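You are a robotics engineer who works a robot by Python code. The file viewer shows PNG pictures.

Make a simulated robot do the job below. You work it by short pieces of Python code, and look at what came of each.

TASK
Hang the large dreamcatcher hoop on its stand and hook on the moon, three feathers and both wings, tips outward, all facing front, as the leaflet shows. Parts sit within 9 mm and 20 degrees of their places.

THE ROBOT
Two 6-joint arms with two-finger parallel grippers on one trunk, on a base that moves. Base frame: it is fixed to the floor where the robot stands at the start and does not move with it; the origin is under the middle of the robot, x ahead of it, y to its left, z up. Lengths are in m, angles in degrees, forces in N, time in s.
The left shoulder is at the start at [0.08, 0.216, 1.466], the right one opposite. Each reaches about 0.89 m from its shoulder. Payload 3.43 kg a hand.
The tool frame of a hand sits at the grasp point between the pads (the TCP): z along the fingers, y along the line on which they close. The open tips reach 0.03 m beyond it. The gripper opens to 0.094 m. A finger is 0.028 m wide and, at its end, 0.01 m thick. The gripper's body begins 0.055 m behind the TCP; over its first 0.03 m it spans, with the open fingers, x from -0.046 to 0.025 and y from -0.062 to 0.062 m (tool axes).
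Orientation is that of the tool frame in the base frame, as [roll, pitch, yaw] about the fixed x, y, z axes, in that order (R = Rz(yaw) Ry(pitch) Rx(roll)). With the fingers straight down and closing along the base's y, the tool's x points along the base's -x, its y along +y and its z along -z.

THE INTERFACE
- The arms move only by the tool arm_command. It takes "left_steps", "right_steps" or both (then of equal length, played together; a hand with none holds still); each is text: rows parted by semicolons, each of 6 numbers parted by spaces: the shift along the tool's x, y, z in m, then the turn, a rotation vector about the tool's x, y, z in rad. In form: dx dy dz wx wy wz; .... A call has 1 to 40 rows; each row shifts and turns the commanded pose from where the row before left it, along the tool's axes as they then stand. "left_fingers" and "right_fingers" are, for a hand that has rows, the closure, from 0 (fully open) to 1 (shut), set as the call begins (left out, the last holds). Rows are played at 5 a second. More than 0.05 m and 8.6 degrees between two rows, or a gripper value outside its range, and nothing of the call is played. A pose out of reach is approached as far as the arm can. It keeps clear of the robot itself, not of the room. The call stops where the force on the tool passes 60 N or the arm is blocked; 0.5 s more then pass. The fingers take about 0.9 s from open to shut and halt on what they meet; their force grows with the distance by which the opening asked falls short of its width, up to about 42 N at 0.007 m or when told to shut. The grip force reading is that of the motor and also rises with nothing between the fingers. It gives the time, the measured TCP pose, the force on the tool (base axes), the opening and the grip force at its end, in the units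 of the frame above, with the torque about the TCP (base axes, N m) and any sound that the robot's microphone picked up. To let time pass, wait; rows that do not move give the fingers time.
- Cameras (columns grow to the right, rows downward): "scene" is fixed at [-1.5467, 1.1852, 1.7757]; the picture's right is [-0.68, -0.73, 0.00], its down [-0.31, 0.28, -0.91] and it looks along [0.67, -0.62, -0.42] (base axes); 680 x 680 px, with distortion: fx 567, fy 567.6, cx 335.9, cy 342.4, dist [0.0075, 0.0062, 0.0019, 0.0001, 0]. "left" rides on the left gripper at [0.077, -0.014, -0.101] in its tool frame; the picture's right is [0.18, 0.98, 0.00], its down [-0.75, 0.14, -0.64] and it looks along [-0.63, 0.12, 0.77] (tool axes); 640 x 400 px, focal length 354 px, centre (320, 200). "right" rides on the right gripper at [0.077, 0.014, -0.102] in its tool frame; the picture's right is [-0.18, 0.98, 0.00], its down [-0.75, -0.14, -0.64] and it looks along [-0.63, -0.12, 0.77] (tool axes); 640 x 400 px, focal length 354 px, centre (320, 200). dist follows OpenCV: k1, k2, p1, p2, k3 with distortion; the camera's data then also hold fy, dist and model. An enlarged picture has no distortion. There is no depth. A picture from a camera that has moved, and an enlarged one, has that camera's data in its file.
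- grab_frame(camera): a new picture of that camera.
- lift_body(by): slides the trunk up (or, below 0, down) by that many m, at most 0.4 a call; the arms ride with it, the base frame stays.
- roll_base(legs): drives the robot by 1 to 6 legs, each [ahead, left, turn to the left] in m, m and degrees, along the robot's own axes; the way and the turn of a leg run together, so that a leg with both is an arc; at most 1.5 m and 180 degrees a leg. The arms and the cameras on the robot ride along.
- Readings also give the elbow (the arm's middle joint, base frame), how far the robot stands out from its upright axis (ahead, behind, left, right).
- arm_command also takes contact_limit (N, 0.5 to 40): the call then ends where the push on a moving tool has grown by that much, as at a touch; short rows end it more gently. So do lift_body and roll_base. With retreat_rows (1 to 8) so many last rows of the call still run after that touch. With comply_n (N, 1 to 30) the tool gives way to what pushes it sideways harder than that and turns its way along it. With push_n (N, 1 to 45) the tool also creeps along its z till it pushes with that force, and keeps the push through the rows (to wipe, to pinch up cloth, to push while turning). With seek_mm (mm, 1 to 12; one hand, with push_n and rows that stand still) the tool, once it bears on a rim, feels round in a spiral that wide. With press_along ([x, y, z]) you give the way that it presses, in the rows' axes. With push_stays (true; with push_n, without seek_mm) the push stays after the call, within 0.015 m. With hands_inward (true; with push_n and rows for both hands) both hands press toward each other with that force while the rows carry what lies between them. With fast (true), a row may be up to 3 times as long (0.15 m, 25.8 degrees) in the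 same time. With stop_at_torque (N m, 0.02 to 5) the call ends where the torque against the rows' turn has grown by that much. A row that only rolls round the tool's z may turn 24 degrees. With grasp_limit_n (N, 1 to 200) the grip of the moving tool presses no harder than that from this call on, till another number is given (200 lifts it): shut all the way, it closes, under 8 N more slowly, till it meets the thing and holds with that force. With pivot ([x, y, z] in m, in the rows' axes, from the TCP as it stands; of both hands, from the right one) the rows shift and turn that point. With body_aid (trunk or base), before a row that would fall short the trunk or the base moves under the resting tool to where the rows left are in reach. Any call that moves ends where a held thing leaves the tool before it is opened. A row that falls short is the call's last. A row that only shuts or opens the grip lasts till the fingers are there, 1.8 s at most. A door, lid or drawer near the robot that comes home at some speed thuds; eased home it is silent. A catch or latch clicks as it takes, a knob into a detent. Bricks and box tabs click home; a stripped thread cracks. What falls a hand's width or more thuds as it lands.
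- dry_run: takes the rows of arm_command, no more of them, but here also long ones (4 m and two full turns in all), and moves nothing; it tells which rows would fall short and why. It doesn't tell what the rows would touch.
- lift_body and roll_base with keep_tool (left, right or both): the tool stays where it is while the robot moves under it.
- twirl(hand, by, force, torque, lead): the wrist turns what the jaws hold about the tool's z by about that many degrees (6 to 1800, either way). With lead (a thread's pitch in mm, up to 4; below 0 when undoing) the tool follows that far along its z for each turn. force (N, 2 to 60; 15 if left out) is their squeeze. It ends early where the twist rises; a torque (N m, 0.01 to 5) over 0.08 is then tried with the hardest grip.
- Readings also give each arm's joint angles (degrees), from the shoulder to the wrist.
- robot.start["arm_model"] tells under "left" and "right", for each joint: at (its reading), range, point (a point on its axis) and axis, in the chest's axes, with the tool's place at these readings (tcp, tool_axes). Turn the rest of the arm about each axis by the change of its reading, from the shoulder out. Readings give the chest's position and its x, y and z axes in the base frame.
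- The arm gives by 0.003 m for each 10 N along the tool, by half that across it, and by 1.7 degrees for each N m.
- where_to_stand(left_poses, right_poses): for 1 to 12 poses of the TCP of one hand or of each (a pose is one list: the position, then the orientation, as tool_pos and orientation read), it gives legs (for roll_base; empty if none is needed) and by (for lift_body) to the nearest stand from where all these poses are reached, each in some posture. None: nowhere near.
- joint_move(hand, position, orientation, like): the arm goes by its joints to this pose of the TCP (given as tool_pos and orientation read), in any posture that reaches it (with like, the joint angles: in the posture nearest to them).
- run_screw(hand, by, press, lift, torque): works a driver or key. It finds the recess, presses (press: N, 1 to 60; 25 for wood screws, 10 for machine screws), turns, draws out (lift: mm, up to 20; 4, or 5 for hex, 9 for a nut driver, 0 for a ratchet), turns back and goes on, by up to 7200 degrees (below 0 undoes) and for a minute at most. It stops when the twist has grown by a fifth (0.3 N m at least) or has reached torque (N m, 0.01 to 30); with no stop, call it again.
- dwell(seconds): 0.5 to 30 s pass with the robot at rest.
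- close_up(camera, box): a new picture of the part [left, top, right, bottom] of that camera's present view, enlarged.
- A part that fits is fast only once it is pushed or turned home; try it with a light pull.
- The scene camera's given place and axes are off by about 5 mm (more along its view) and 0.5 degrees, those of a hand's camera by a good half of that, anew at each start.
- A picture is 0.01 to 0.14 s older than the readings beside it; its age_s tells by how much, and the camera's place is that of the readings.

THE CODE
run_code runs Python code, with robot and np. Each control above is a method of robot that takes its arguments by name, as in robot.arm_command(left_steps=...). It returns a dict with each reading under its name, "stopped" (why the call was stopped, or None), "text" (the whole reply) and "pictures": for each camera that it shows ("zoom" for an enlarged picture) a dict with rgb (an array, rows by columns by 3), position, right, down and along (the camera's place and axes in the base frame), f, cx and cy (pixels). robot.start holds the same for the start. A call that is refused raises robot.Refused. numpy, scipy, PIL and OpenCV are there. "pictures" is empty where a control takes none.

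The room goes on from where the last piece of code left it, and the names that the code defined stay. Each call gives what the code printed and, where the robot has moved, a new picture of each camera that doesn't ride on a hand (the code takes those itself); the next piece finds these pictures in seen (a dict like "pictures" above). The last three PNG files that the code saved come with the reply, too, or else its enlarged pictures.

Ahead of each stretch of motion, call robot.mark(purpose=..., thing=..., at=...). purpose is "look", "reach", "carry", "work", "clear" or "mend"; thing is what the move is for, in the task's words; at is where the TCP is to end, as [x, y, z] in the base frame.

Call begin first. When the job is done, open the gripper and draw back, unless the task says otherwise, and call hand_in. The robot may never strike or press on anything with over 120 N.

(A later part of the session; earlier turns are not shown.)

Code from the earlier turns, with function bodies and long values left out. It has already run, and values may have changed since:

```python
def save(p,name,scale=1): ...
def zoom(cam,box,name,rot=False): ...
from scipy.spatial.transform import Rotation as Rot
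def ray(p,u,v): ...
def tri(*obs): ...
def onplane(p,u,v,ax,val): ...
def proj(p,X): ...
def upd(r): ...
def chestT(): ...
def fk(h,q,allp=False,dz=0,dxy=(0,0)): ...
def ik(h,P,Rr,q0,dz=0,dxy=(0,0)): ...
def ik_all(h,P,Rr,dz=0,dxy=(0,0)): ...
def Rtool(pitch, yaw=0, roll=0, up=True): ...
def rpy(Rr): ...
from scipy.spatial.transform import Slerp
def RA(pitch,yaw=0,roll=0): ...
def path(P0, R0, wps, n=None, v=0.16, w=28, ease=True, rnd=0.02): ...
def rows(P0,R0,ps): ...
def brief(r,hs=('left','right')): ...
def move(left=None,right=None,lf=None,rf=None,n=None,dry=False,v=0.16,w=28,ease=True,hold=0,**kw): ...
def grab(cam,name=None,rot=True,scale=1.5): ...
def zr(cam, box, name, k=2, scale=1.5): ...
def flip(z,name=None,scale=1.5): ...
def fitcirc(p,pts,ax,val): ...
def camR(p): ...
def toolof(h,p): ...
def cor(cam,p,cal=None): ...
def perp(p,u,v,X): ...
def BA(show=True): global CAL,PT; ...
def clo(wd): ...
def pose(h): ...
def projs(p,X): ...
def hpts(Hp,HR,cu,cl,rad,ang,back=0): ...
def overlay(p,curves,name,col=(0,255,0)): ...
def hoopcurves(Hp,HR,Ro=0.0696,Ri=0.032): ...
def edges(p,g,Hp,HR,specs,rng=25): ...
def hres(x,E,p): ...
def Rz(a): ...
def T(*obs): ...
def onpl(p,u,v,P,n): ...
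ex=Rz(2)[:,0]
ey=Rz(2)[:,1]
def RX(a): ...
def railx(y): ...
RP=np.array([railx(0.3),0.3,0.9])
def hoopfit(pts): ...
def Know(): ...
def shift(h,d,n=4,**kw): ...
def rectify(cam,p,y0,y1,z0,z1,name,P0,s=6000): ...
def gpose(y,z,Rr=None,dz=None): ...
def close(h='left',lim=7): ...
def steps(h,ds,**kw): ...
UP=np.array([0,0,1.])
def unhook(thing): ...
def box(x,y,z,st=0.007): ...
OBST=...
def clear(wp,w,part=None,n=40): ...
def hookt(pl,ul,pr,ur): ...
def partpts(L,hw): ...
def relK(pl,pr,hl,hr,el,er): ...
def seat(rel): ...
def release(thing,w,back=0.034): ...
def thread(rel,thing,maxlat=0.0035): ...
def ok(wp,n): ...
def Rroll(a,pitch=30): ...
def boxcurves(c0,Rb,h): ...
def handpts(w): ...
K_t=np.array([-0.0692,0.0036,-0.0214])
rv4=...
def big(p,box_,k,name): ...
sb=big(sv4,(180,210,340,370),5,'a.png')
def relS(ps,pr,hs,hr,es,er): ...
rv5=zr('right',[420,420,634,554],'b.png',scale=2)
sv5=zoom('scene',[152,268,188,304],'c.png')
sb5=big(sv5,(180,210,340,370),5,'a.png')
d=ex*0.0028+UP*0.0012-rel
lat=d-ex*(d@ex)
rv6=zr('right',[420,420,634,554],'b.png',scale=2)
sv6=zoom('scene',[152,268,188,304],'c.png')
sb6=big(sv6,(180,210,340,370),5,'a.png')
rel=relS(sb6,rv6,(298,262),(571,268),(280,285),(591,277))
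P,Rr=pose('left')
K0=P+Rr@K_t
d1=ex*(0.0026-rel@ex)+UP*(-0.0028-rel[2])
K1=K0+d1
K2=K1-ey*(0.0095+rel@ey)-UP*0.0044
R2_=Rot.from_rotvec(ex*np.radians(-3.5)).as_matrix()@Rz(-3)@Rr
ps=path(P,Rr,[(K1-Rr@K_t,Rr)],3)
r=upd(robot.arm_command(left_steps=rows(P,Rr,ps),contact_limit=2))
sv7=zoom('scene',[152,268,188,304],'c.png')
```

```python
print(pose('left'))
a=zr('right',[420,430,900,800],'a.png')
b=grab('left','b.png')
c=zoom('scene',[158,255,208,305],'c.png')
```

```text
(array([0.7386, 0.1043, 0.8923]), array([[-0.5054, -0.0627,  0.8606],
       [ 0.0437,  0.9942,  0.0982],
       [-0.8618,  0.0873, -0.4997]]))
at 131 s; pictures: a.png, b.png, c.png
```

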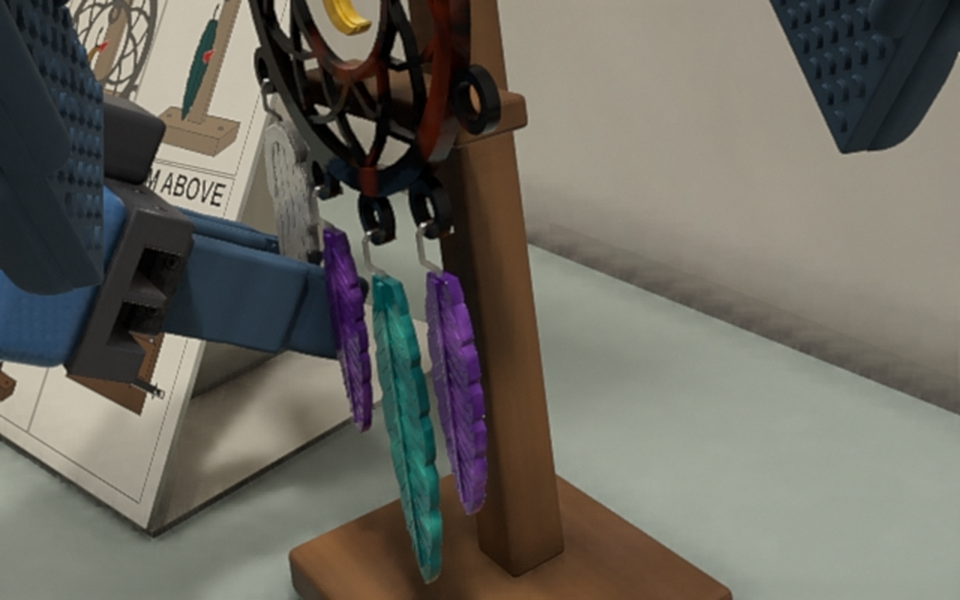

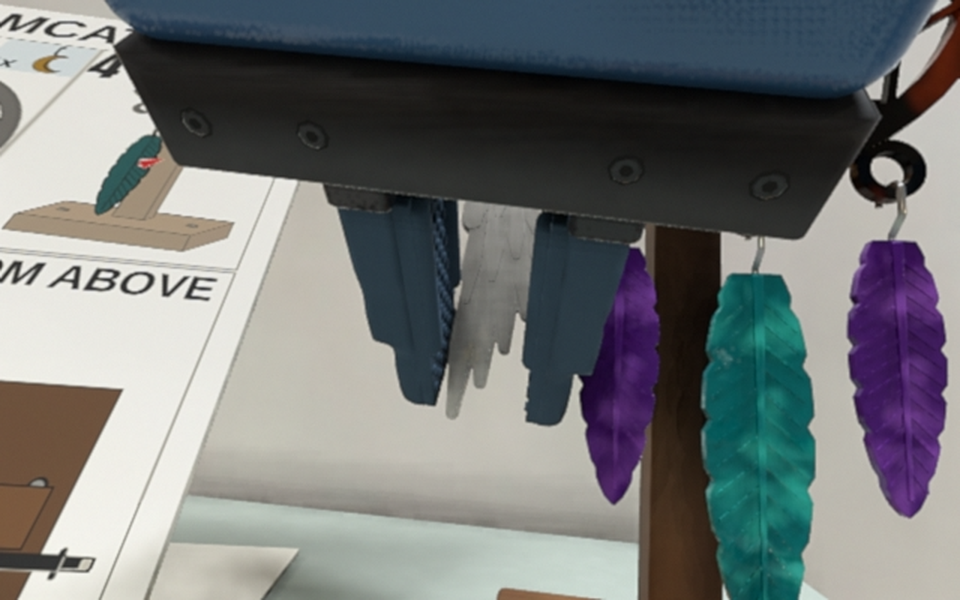

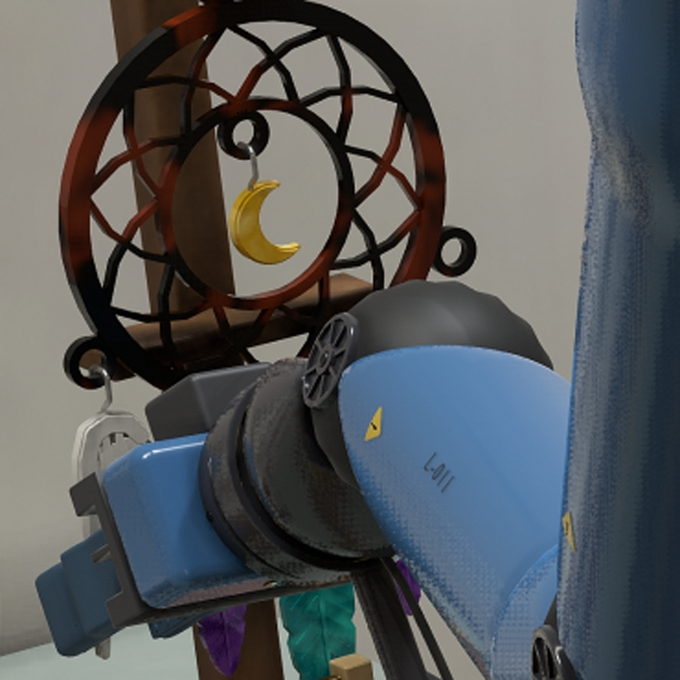

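```python
P,Rr=pose('left');e=P-Rr[:,2]*0.034
robot.mark(purpose="clear",thing="left wing",at=e.tolist())
r=upd(robot.arm_command(left_steps='0 0 0 0 0 0',left_fingers=clo(0.030)));brief(r,('left',))
a=zr('right',[470,430,710,700],'a.png')
b=grab('left','b.png')
c=zoom('scene',[158,265,198,305],'c.png')
```

```text
t 131.3 stopped None
left [0.7383, 0.1048, 0.8918] [170.1, 59.5, 174.6] F [0.0, 0.5, -0.8] w 0.0302 g 0.1 q [-15.2, 23.7, 0.0, 70.1, -29.5, -39.4, 28.8]
at 132 s; pictures: scene, a.png, b.png, c.png
```

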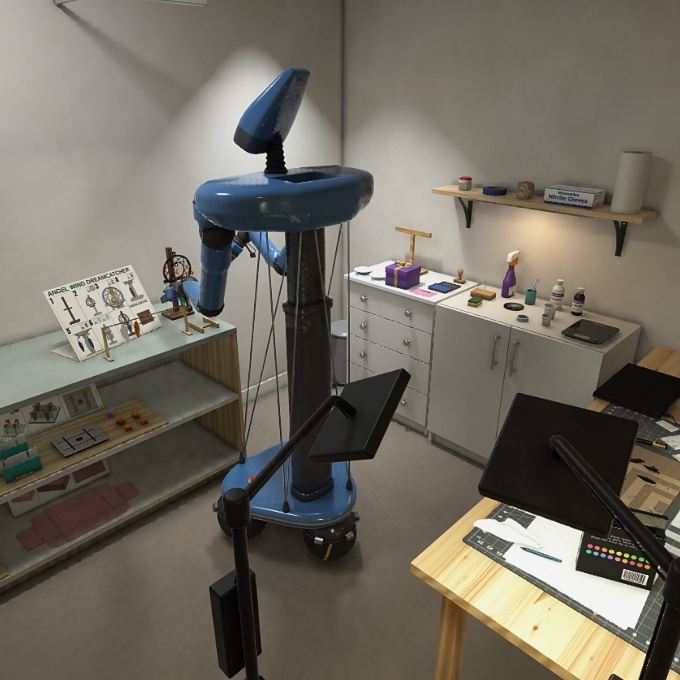

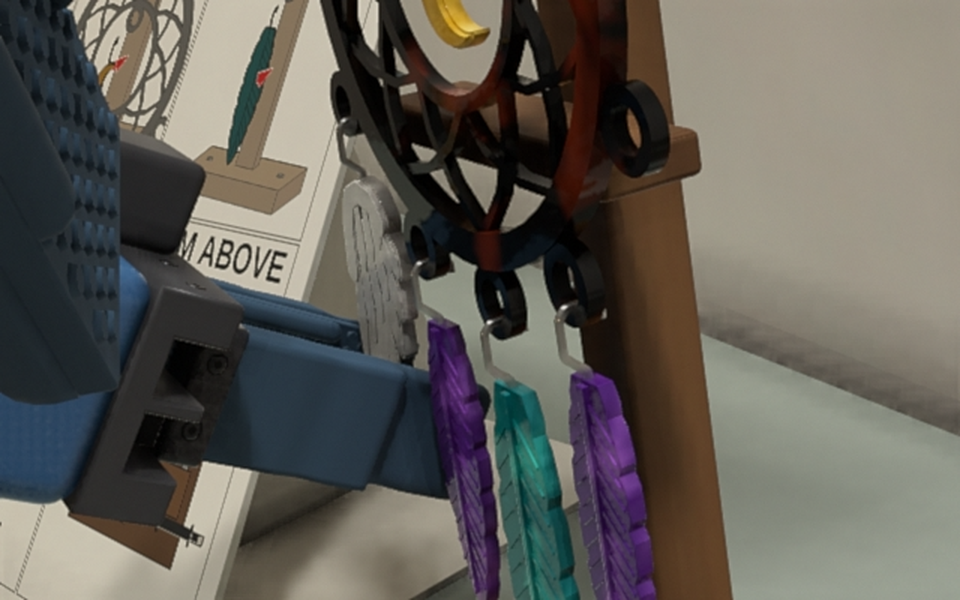

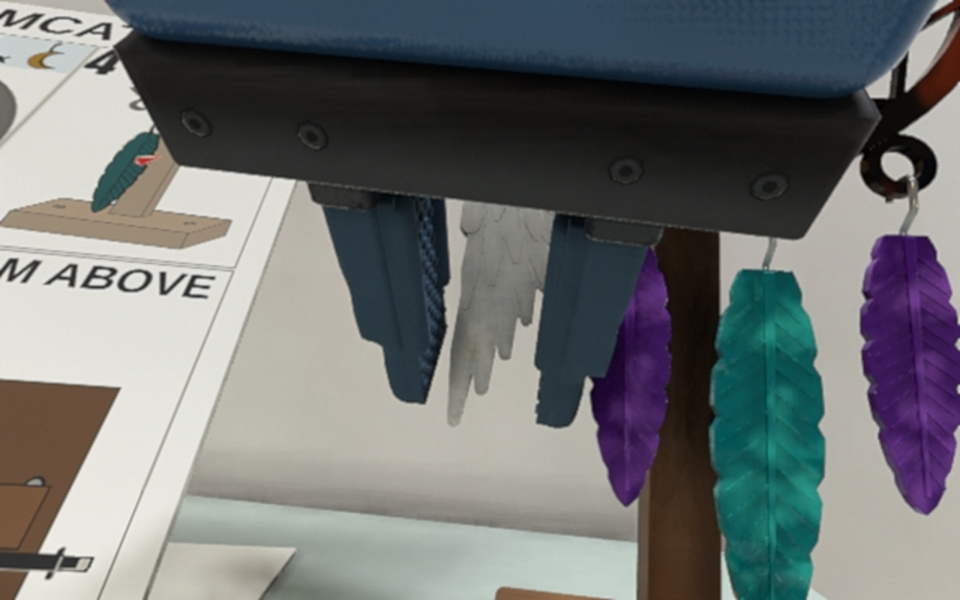

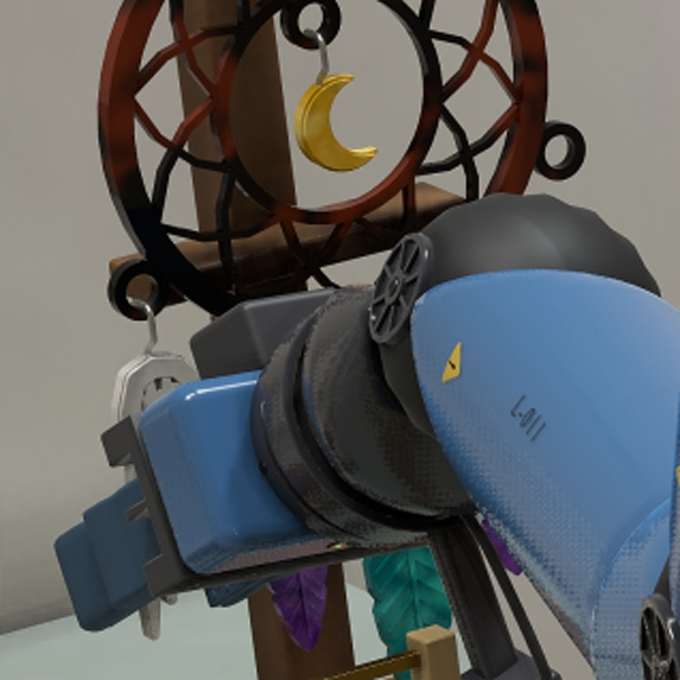

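```python
a=zr('right',[530,450,630,550],'a.png',scale=2)
b=zr('left',[520,240,920,620],'b.png',scale=2)
c=zoom('scene',[161,277,177,293],'c.png')
```

```text
at 132 s; pictures: a.png, b.png, c.png
```

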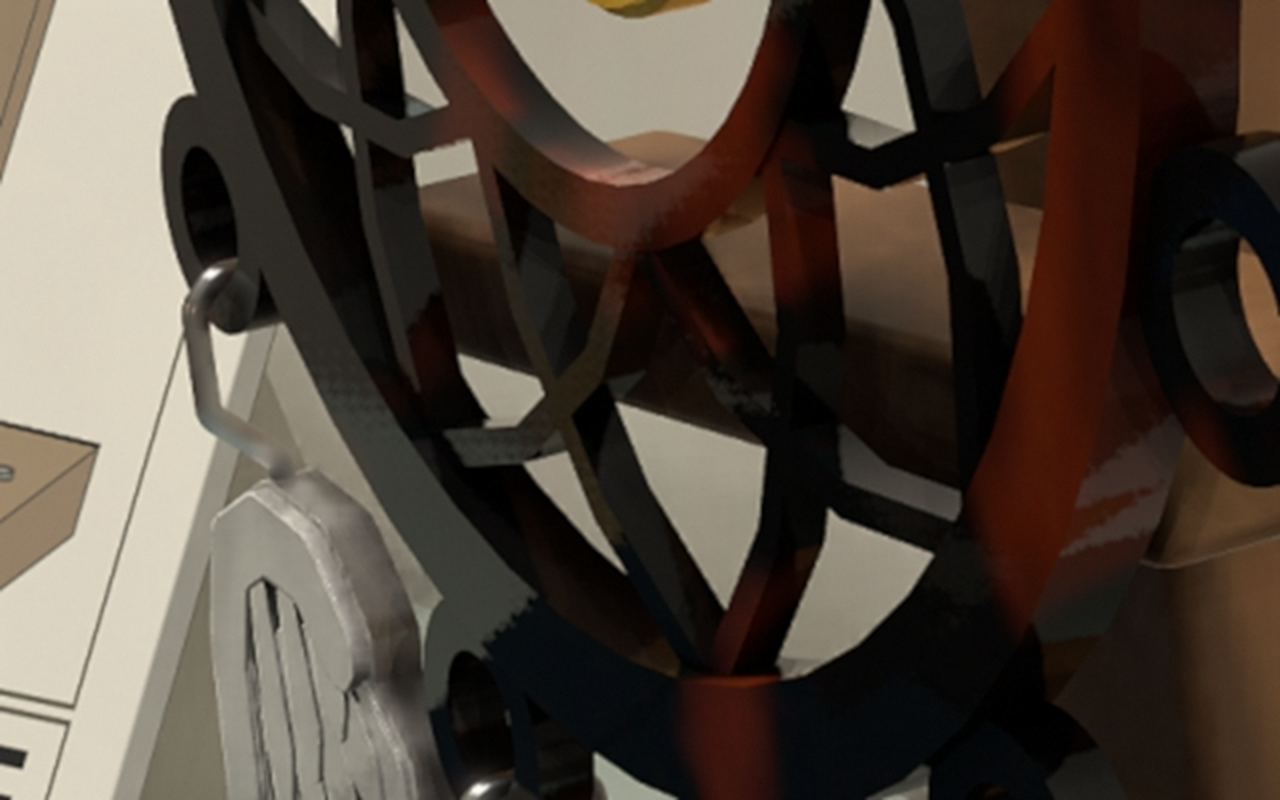

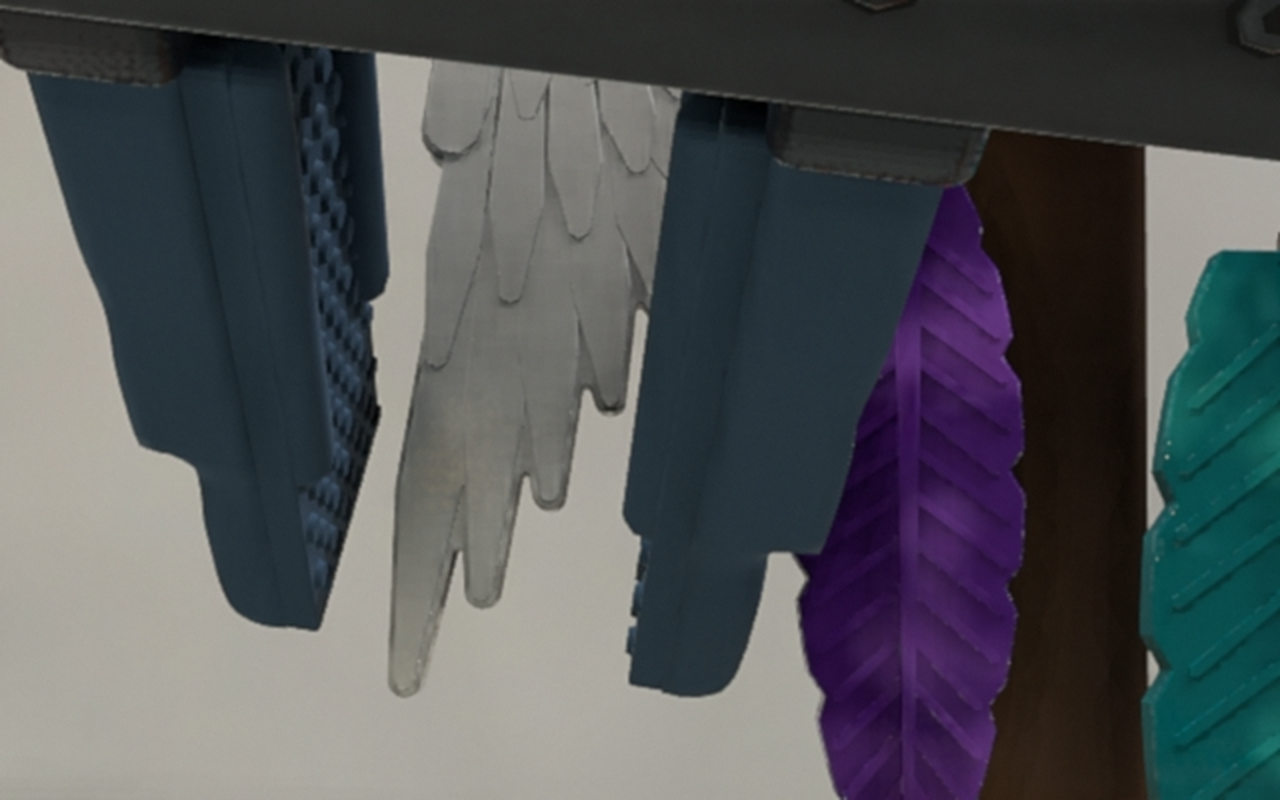

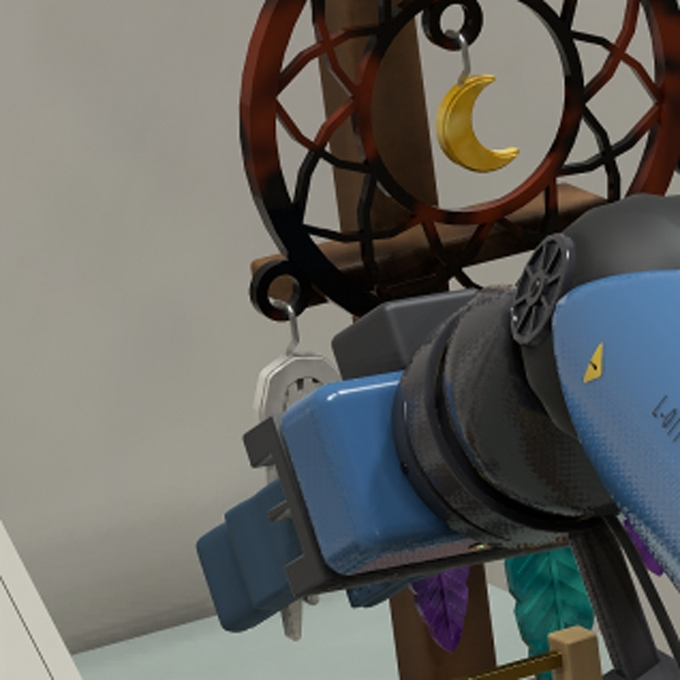

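```python
P,Rr=pose('left');e=P-Rr[:,2]*0.034-Rr[:,1]*0.0015
robot.mark(purpose="clear",thing="left wing",at=e.tolist())
r=move(left=[(P-Rr[:,2]*0.002-Rr[:,1]*0.0012,Rr),(e,Rr)],n=8,contact_limit=2)
a=zr('right',[470,430,710,700],'a.png')
b=grab('left','b.png')
c=zoom('scene',[158,265,198,305],'c.png')
```

```text
t 134.3 stopped None
left [0.7092, 0.0999, 0.908] [170.1, 59.5, 174.5] F [1.3, 0.2, 0.0] w 0.0302 g 0.0 q [-16.6, 18.8, 0.0, 80.5, -28.2, -44.9, 26.8]
at 134 s; pictures: scene, a.png, b.png, c.png
```

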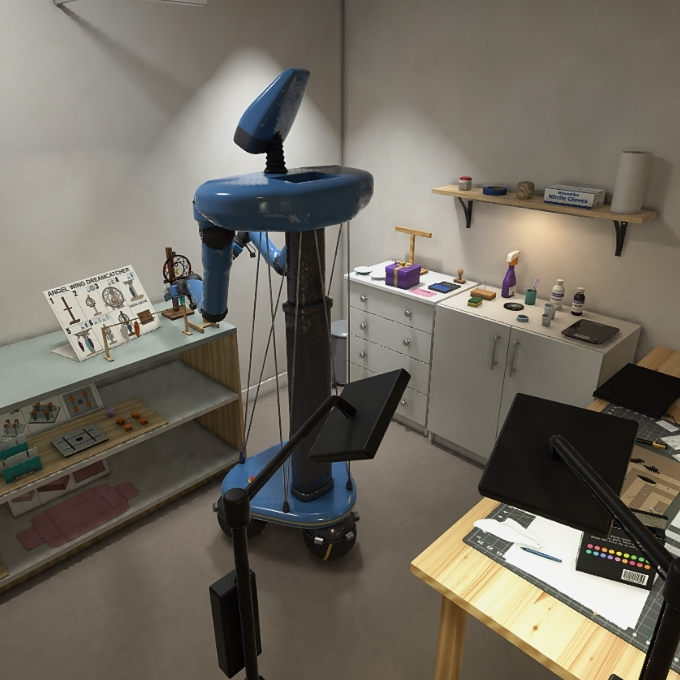

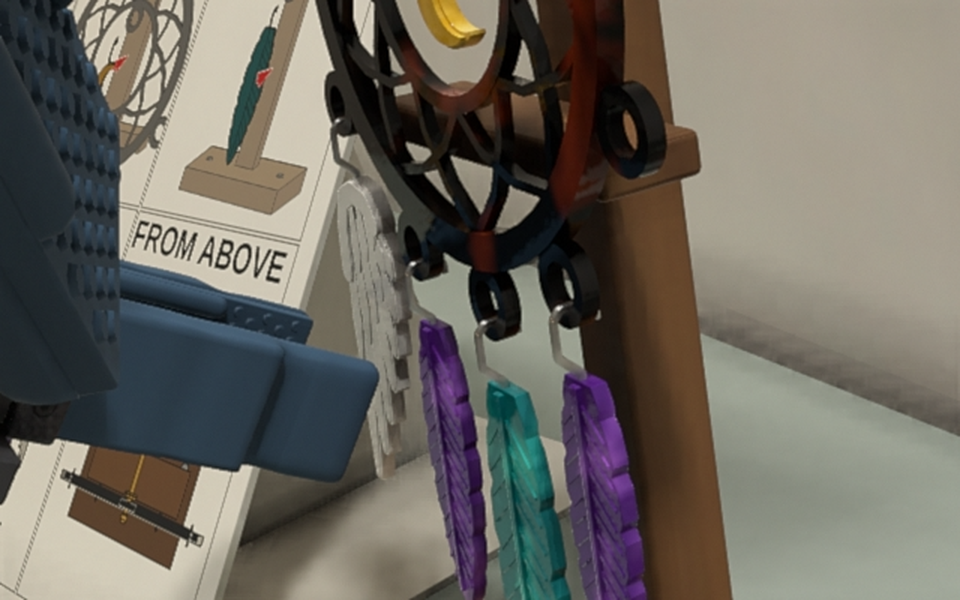

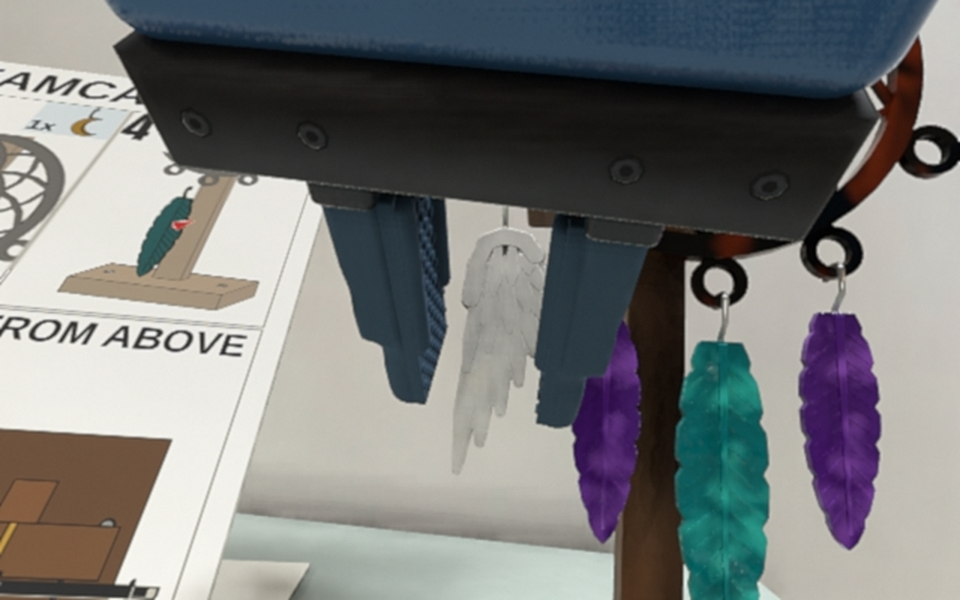

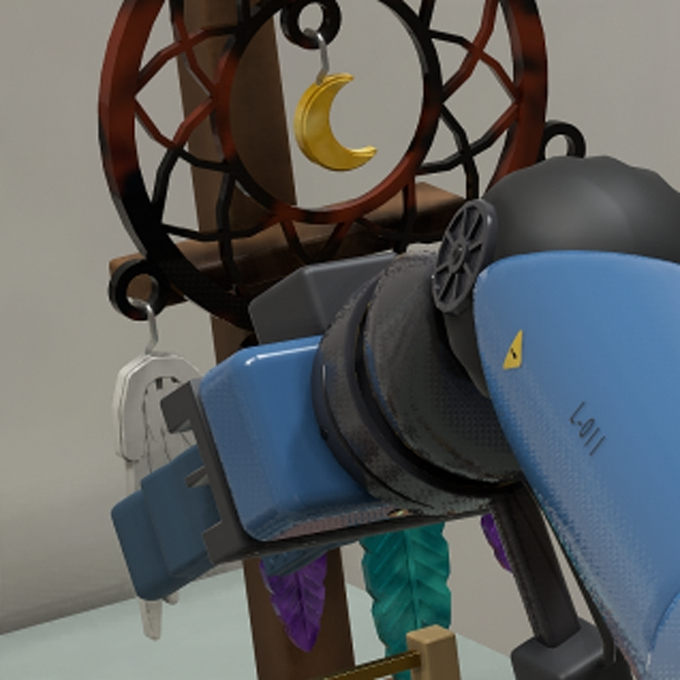

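```python
print(OBST)
Rw=Rroll(-4.5)
G=gpose(0.397-0.003,0.8366,Rw,0.0185);pre=G-Rw[:,2]*0.034
print(G,pre)
P,Rr=pose('left');R0=RA(30,2.2)
wp=[(np.array([0.65,0.072,0.938]),R0),(np.array([0.53,0.085,0.966]),R0),(np.array([0.482,0.24,0.945]),R0),(np.array([0.476,0.37,0.905]),Rw),(pre,Rw)]
clear(wp,0.035)
ok(wp,26)
a=zr('right',[20,480,300,655],'a.png')
c=zoom('scene',[95,300,165,370],'c.png')
```

```text
{'postR': ((0.551, 0.563), (0.118, 0.13), (0.78, 0.919)), 'postL': ((0.537, 0.549), (0.472, 0.484), (0.78, 0.92)), 'rail': ((0.538, 0.562), (0.124, 0.478), (0.8, 0.918)), 'rest': ((0.51, 0.635), (-0.015, 0.085), (0.78, 0.805)), 'shelf': ((0.45, 1.0), (-0.07, 1.5), (0.7, 0.782)), 'base': ((0.73, 0.835), (-0.018, 0.108), (0.78, 0.799)), 'hoop': ((0.749, 0.8), (-0.034, 0.122), (0.918, 1.1)), 'rhand': ((0.6, 0.76), (-0.3, -0.125), (0.96, 1.2))}
[0.5308 0.3941 0.8458] [0.5013 0.3943 0.8628]
('fing', 'hoop') (np.float64(0.0144), [0.708, 0.098, 0.908])
('fing', 'rail') (np.float64(0.0027), [0.501, 0.394, 0.863])
every row is in reach
at 134 s; pictures: scene, a.png, c.png
```

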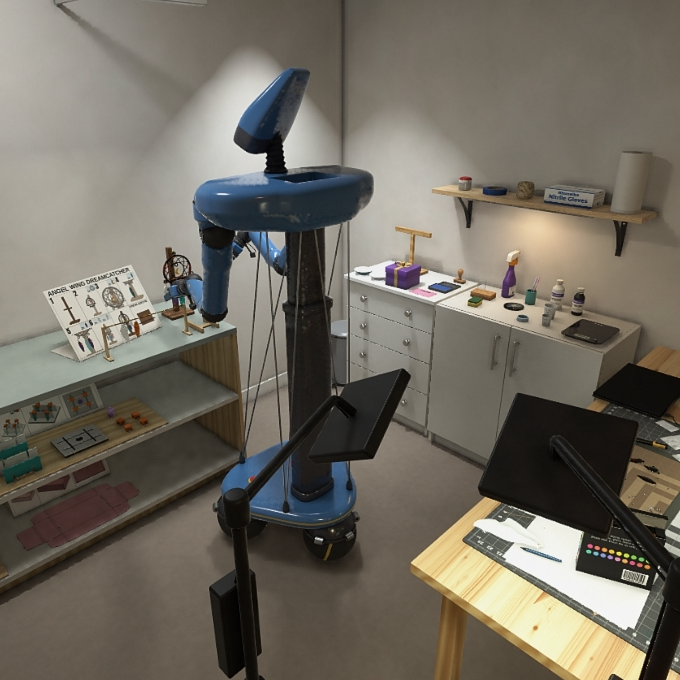

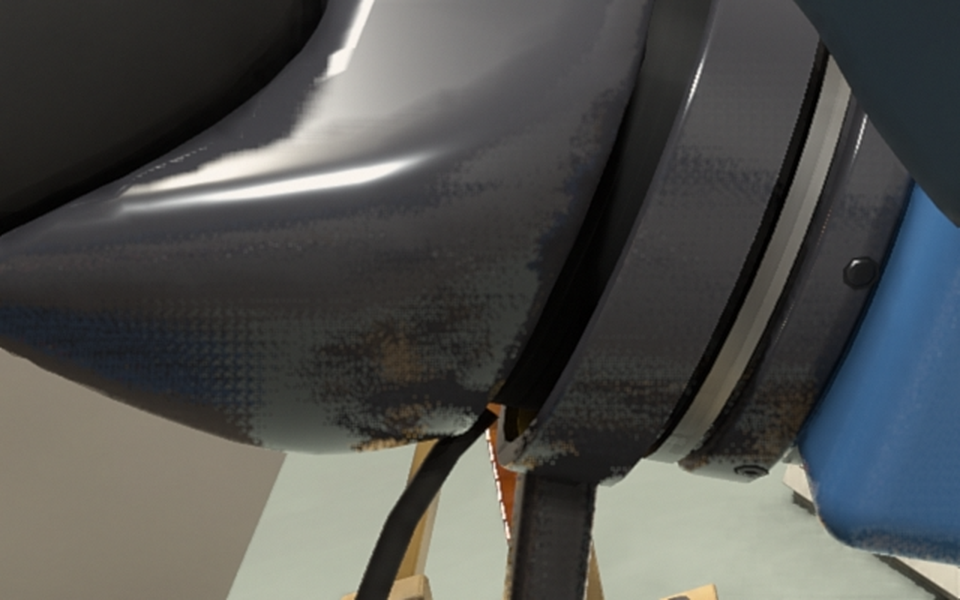

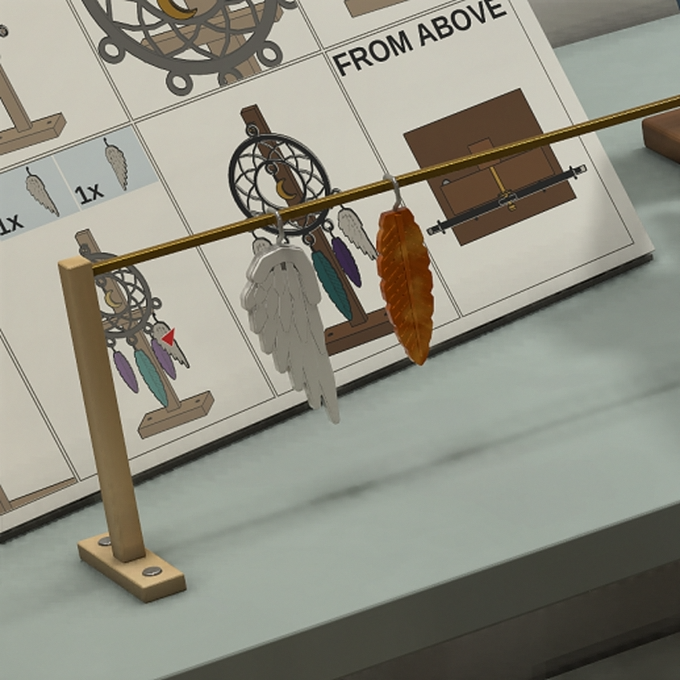

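```python
robot.mark(purpose="reach",thing="right wing",at=G.tolist())
r=move(left=wp,n=26,lf=clo(0.035))
pl=grab('left','b.png')
rectify('left',pl,0.33,0.44,0.80,0.925,'a.png',RP-0.002*ex,6000)
print(pose('left'))
```

```text
t 139.8 stopped None
left [0.4998, 0.3936, 0.8618] [-171.1, 60.0, -169.9] F [-0.4, -0.1, -0.3] w 0.0351 g 0.0 q [36.6, -9.0, 0.0, 105.7, 42.3, -50.5, -45.2]
(array([0.5001, 0.3937, 0.862 ]), array([[-0.492 , -0.0428,  0.8695],
       [-0.0882,  0.9961, -0.0009],
       [-0.8661, -0.0771, -0.4939]]))
at 140 s; pictures: scene, b.png, a.png
```

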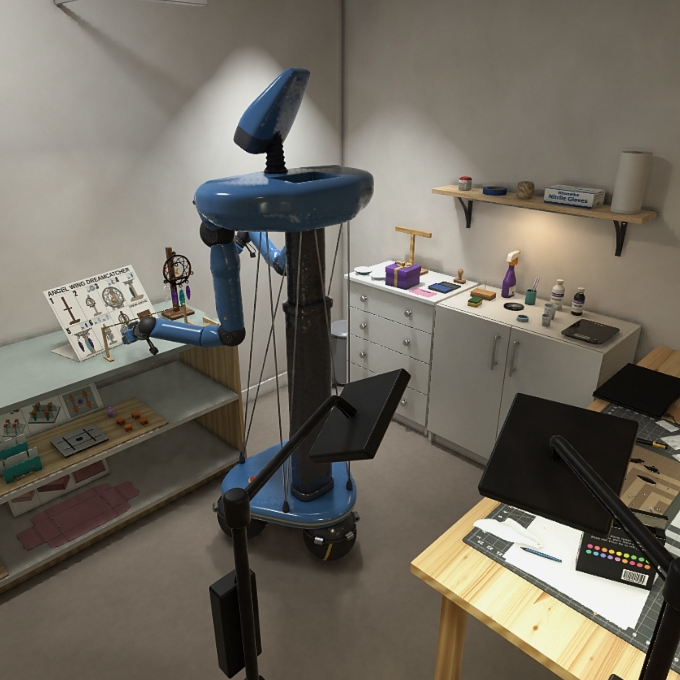

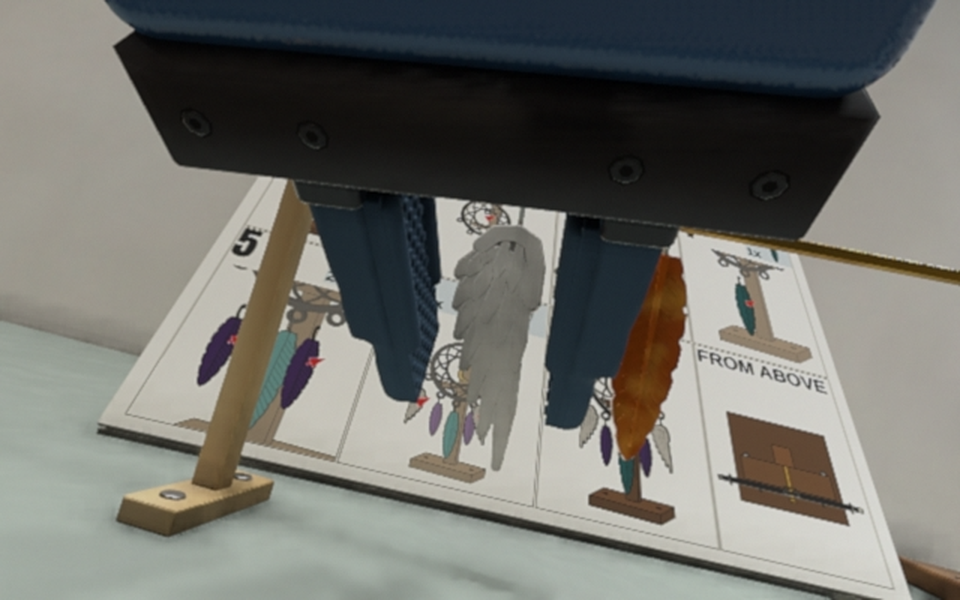

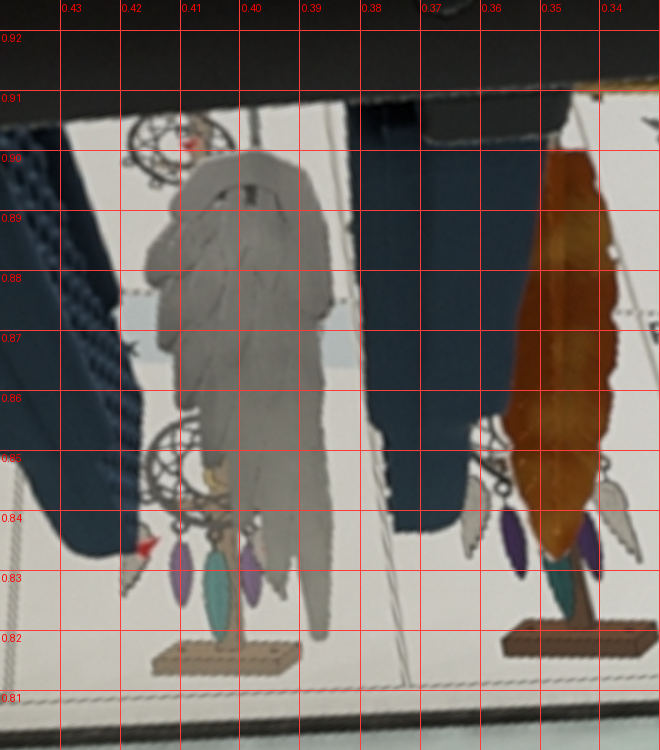

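```python
G=gpose(0.3958,0.8366,Rw,0.0185)
robot.mark(purpose="reach",thing="right wing",at=G.tolist())
r=move(left=[(G-Rw[:,2]*0.026,Rw),(G,Rw)],n=8,contact_limit=2)
pl=grab('left','b.png')
rectify('left',pl,0.35,0.44,0.80,0.90,'a.png',RP-0.002*ex,7000)
pr=zr('right',[20,480,300,655],'c.png')
print(pose('left'))
```

```text
t 142.0 stopped None
left [0.5309, 0.3954, 0.8444] [-170.5, 59.6, -169.3] F [-0.7, -0.4, 1.5] w 0.0351 g 0.2 q [33.5, -4.7, 0.0, 98.4, 41.5, -46.6, -44.2]
(array([0.5315, 0.3952, 0.845 ]), array([[-0.4972, -0.0431,  0.8665],
       [-0.0945,  0.9955, -0.0047],
       [-0.8625, -0.0842, -0.4991]]))
at 142 s; pictures: scene, b.png, a.png, c.png
```

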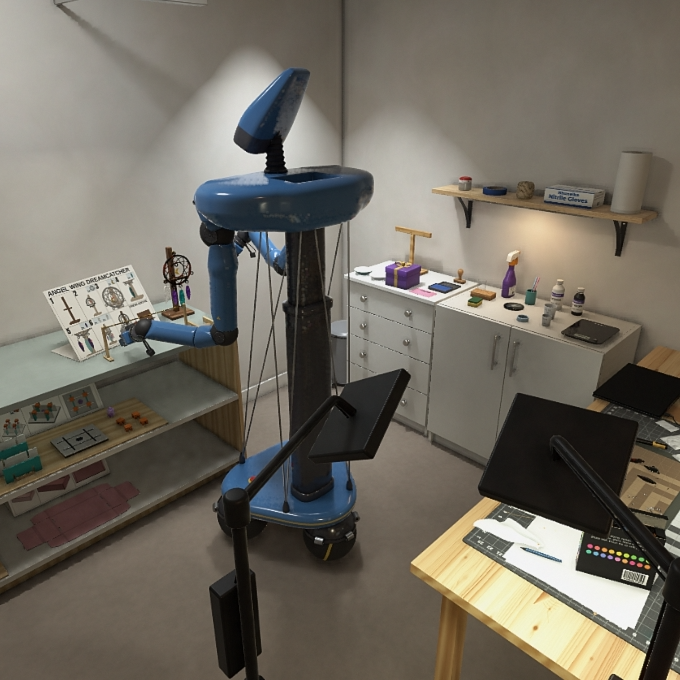

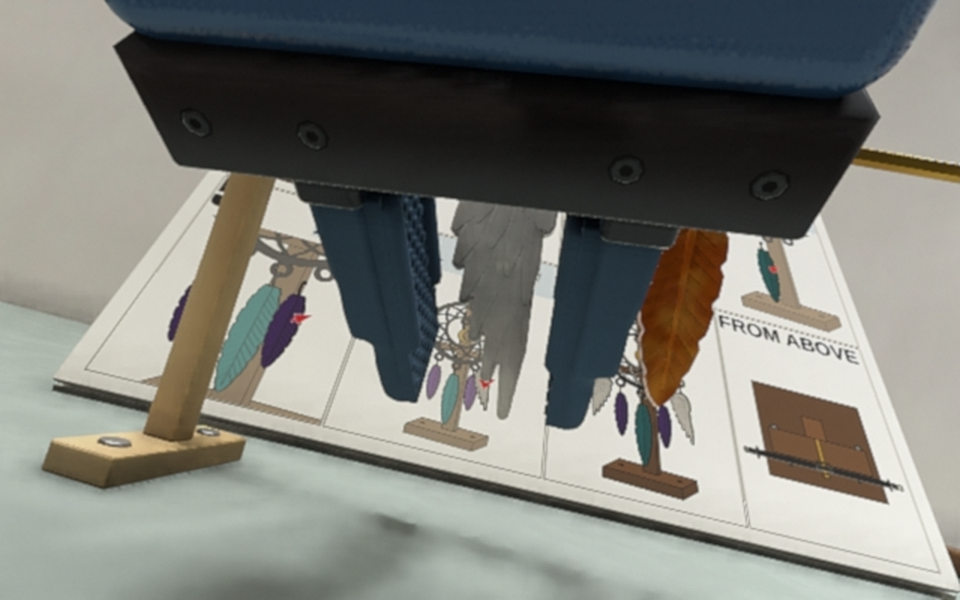

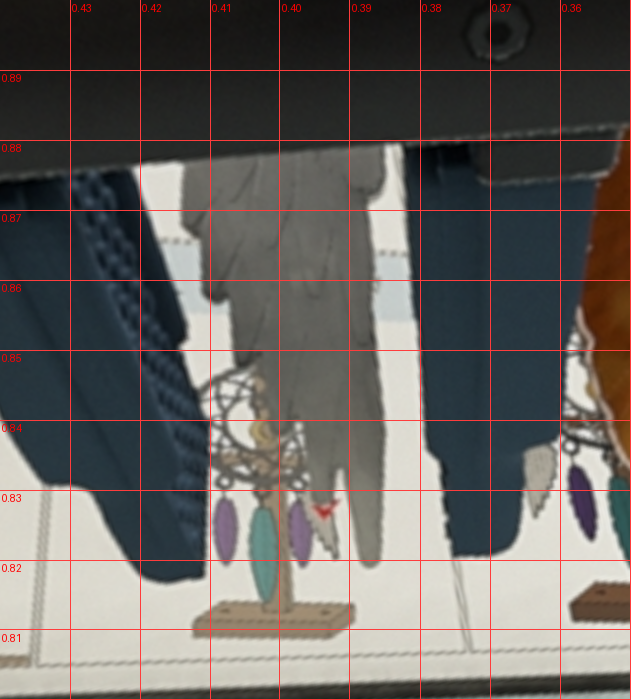

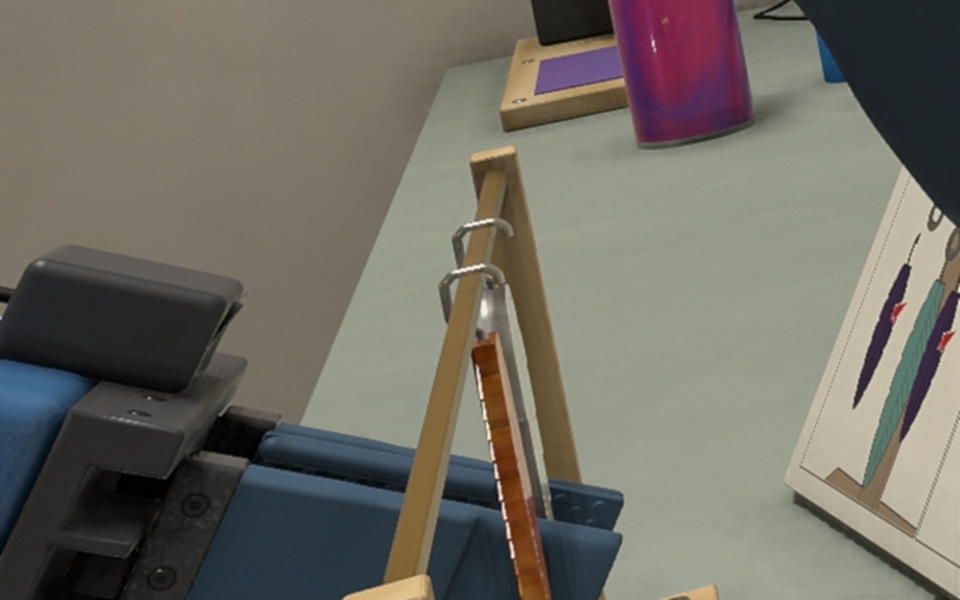

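```python
robot.mark(purpose="reach",thing="right wing",at=pose('left')[0].tolist())
r=close()
pl=grab('left','b.png')
rectify('left',pl,0.35,0.44,0.80,0.90,'a.png',RP-0.002*ex,7000)
pr=zr('right',[100,510,220,610],'c.png')
print(pose('left'))
```

```text
t 143.3 stopped None
left [0.5301, 0.3957, 0.8426] [-170.6, 59.6, -169.7] F [-0.7, 0.0, 0.6] w 0.0233 g 5.5 q [33.7, -4.4, 0.0, 98.2, 42.0, -47.1, -44.8]
(array([0.5317, 0.3942, 0.8449]), array([[-0.4982, -0.0341,  0.8664],
       [-0.0898,  0.9959, -0.0125],
       [-0.8624, -0.084 , -0.4992]]))
at 143 s; pictures: scene, b.png, a.png, c.png
```

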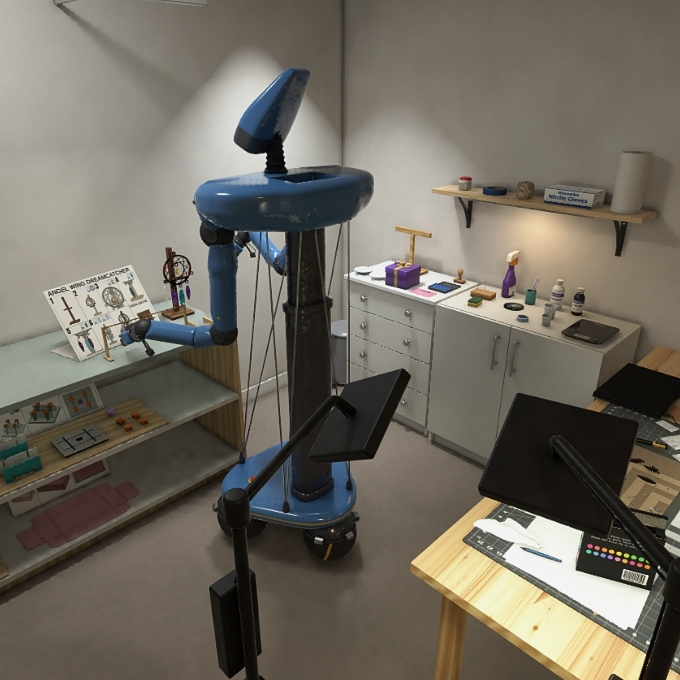

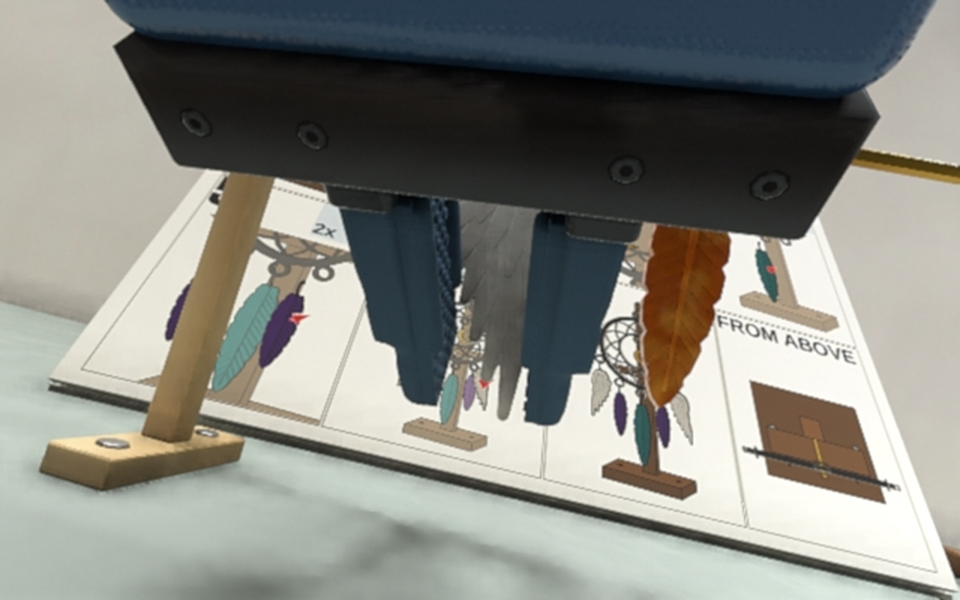

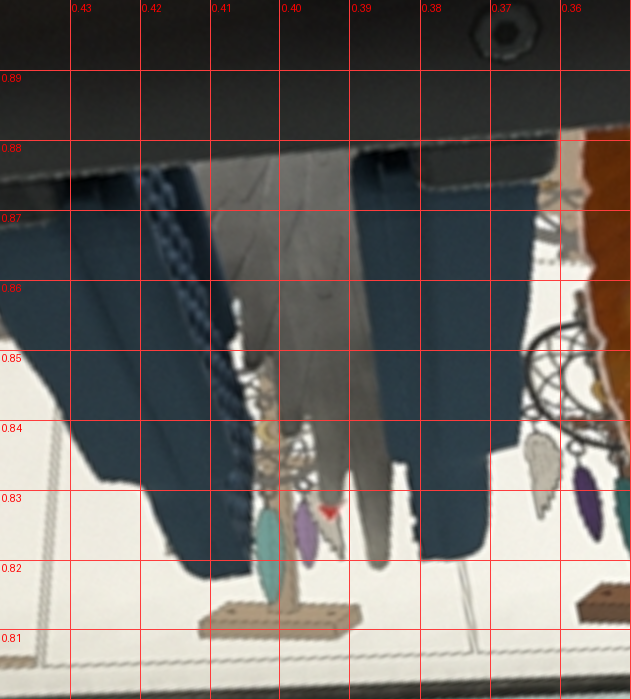

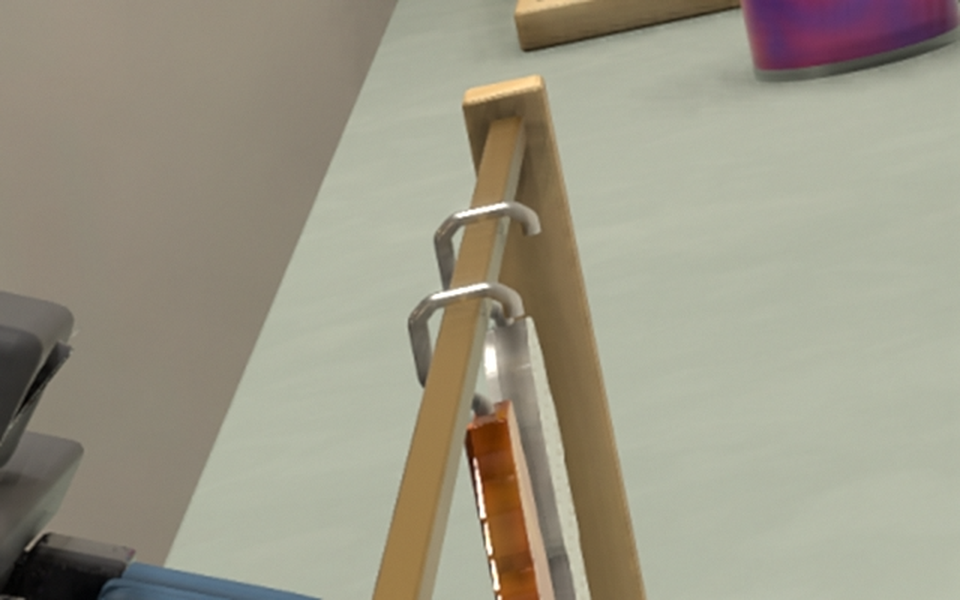

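```python
P,Rr=pose('left');Pm=np.array([0.5311,0.3951,0.8445])
K=np.array([railx(0.3975),0.3975,0.9162]);K_t=Rr.T@(K-Pm);Rc=Rr.copy();print(K_t)
r=unhook("right wing")
pl=grab('left','b.png')
pr=zr('right',[80,510,200,610],'c.png')
print(pose('left'))
```

```text
[-0.0697 -0.0042 -0.0226]
t 145.3 stopped None
left [0.5104, 0.3934, 0.852] [-170.6, 59.6, -169.7] F [0.0, -0.5, 0.4] w 0.0233 g 5.9 q [35.5, -7.1, 0.0, 102.5, 42.4, -49.5, -45.2]
[-0.0191 -0.0003  0.0079]
(array([0.5125, 0.394 , 0.8528]), array([[-0.4976, -0.0353,  0.8667],
       [-0.0895,  0.9959, -0.0108],
       [-0.8628, -0.0829, -0.4988]]))
at 145 s; pictures: scene, b.png, c.png
```

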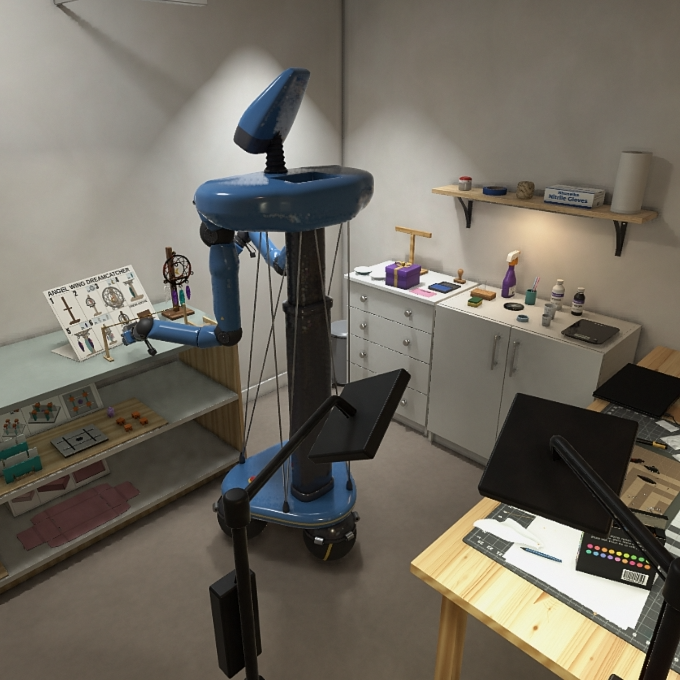

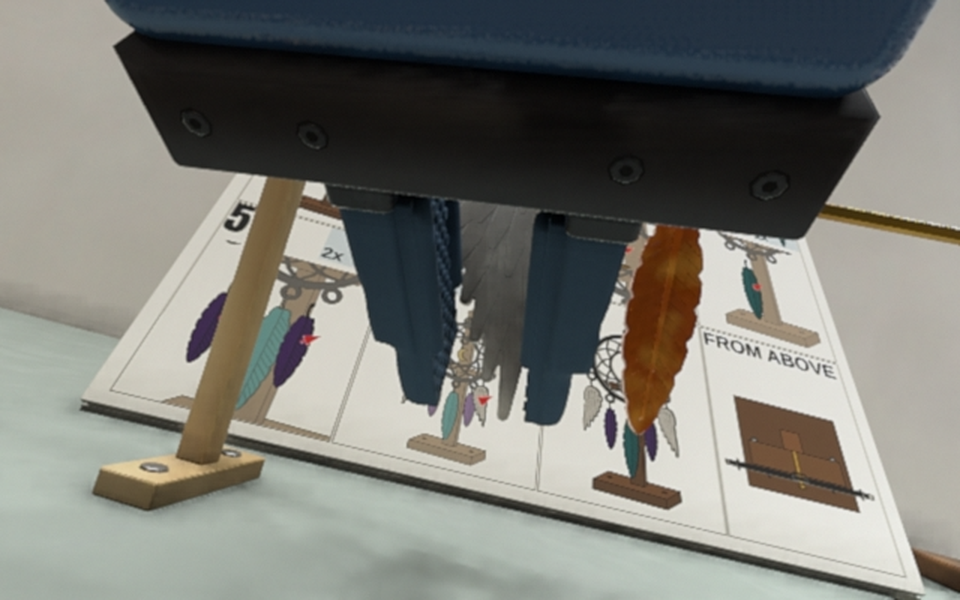

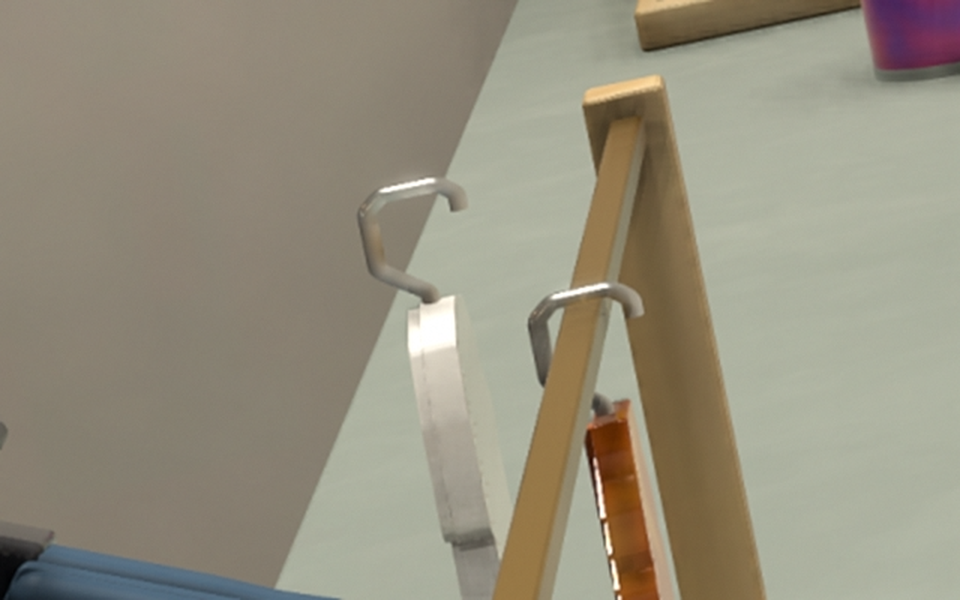

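```python
pr=zr('right',[540,420,720,600],'a.png',scale=2)
ps=zoom('scene',[160,250,210,300],'c.png')
ps2=zoom('scene',[160,270,210,320],'b.png')
```

```text
at 145 s; pictures: a.png, c.png, b.png
```

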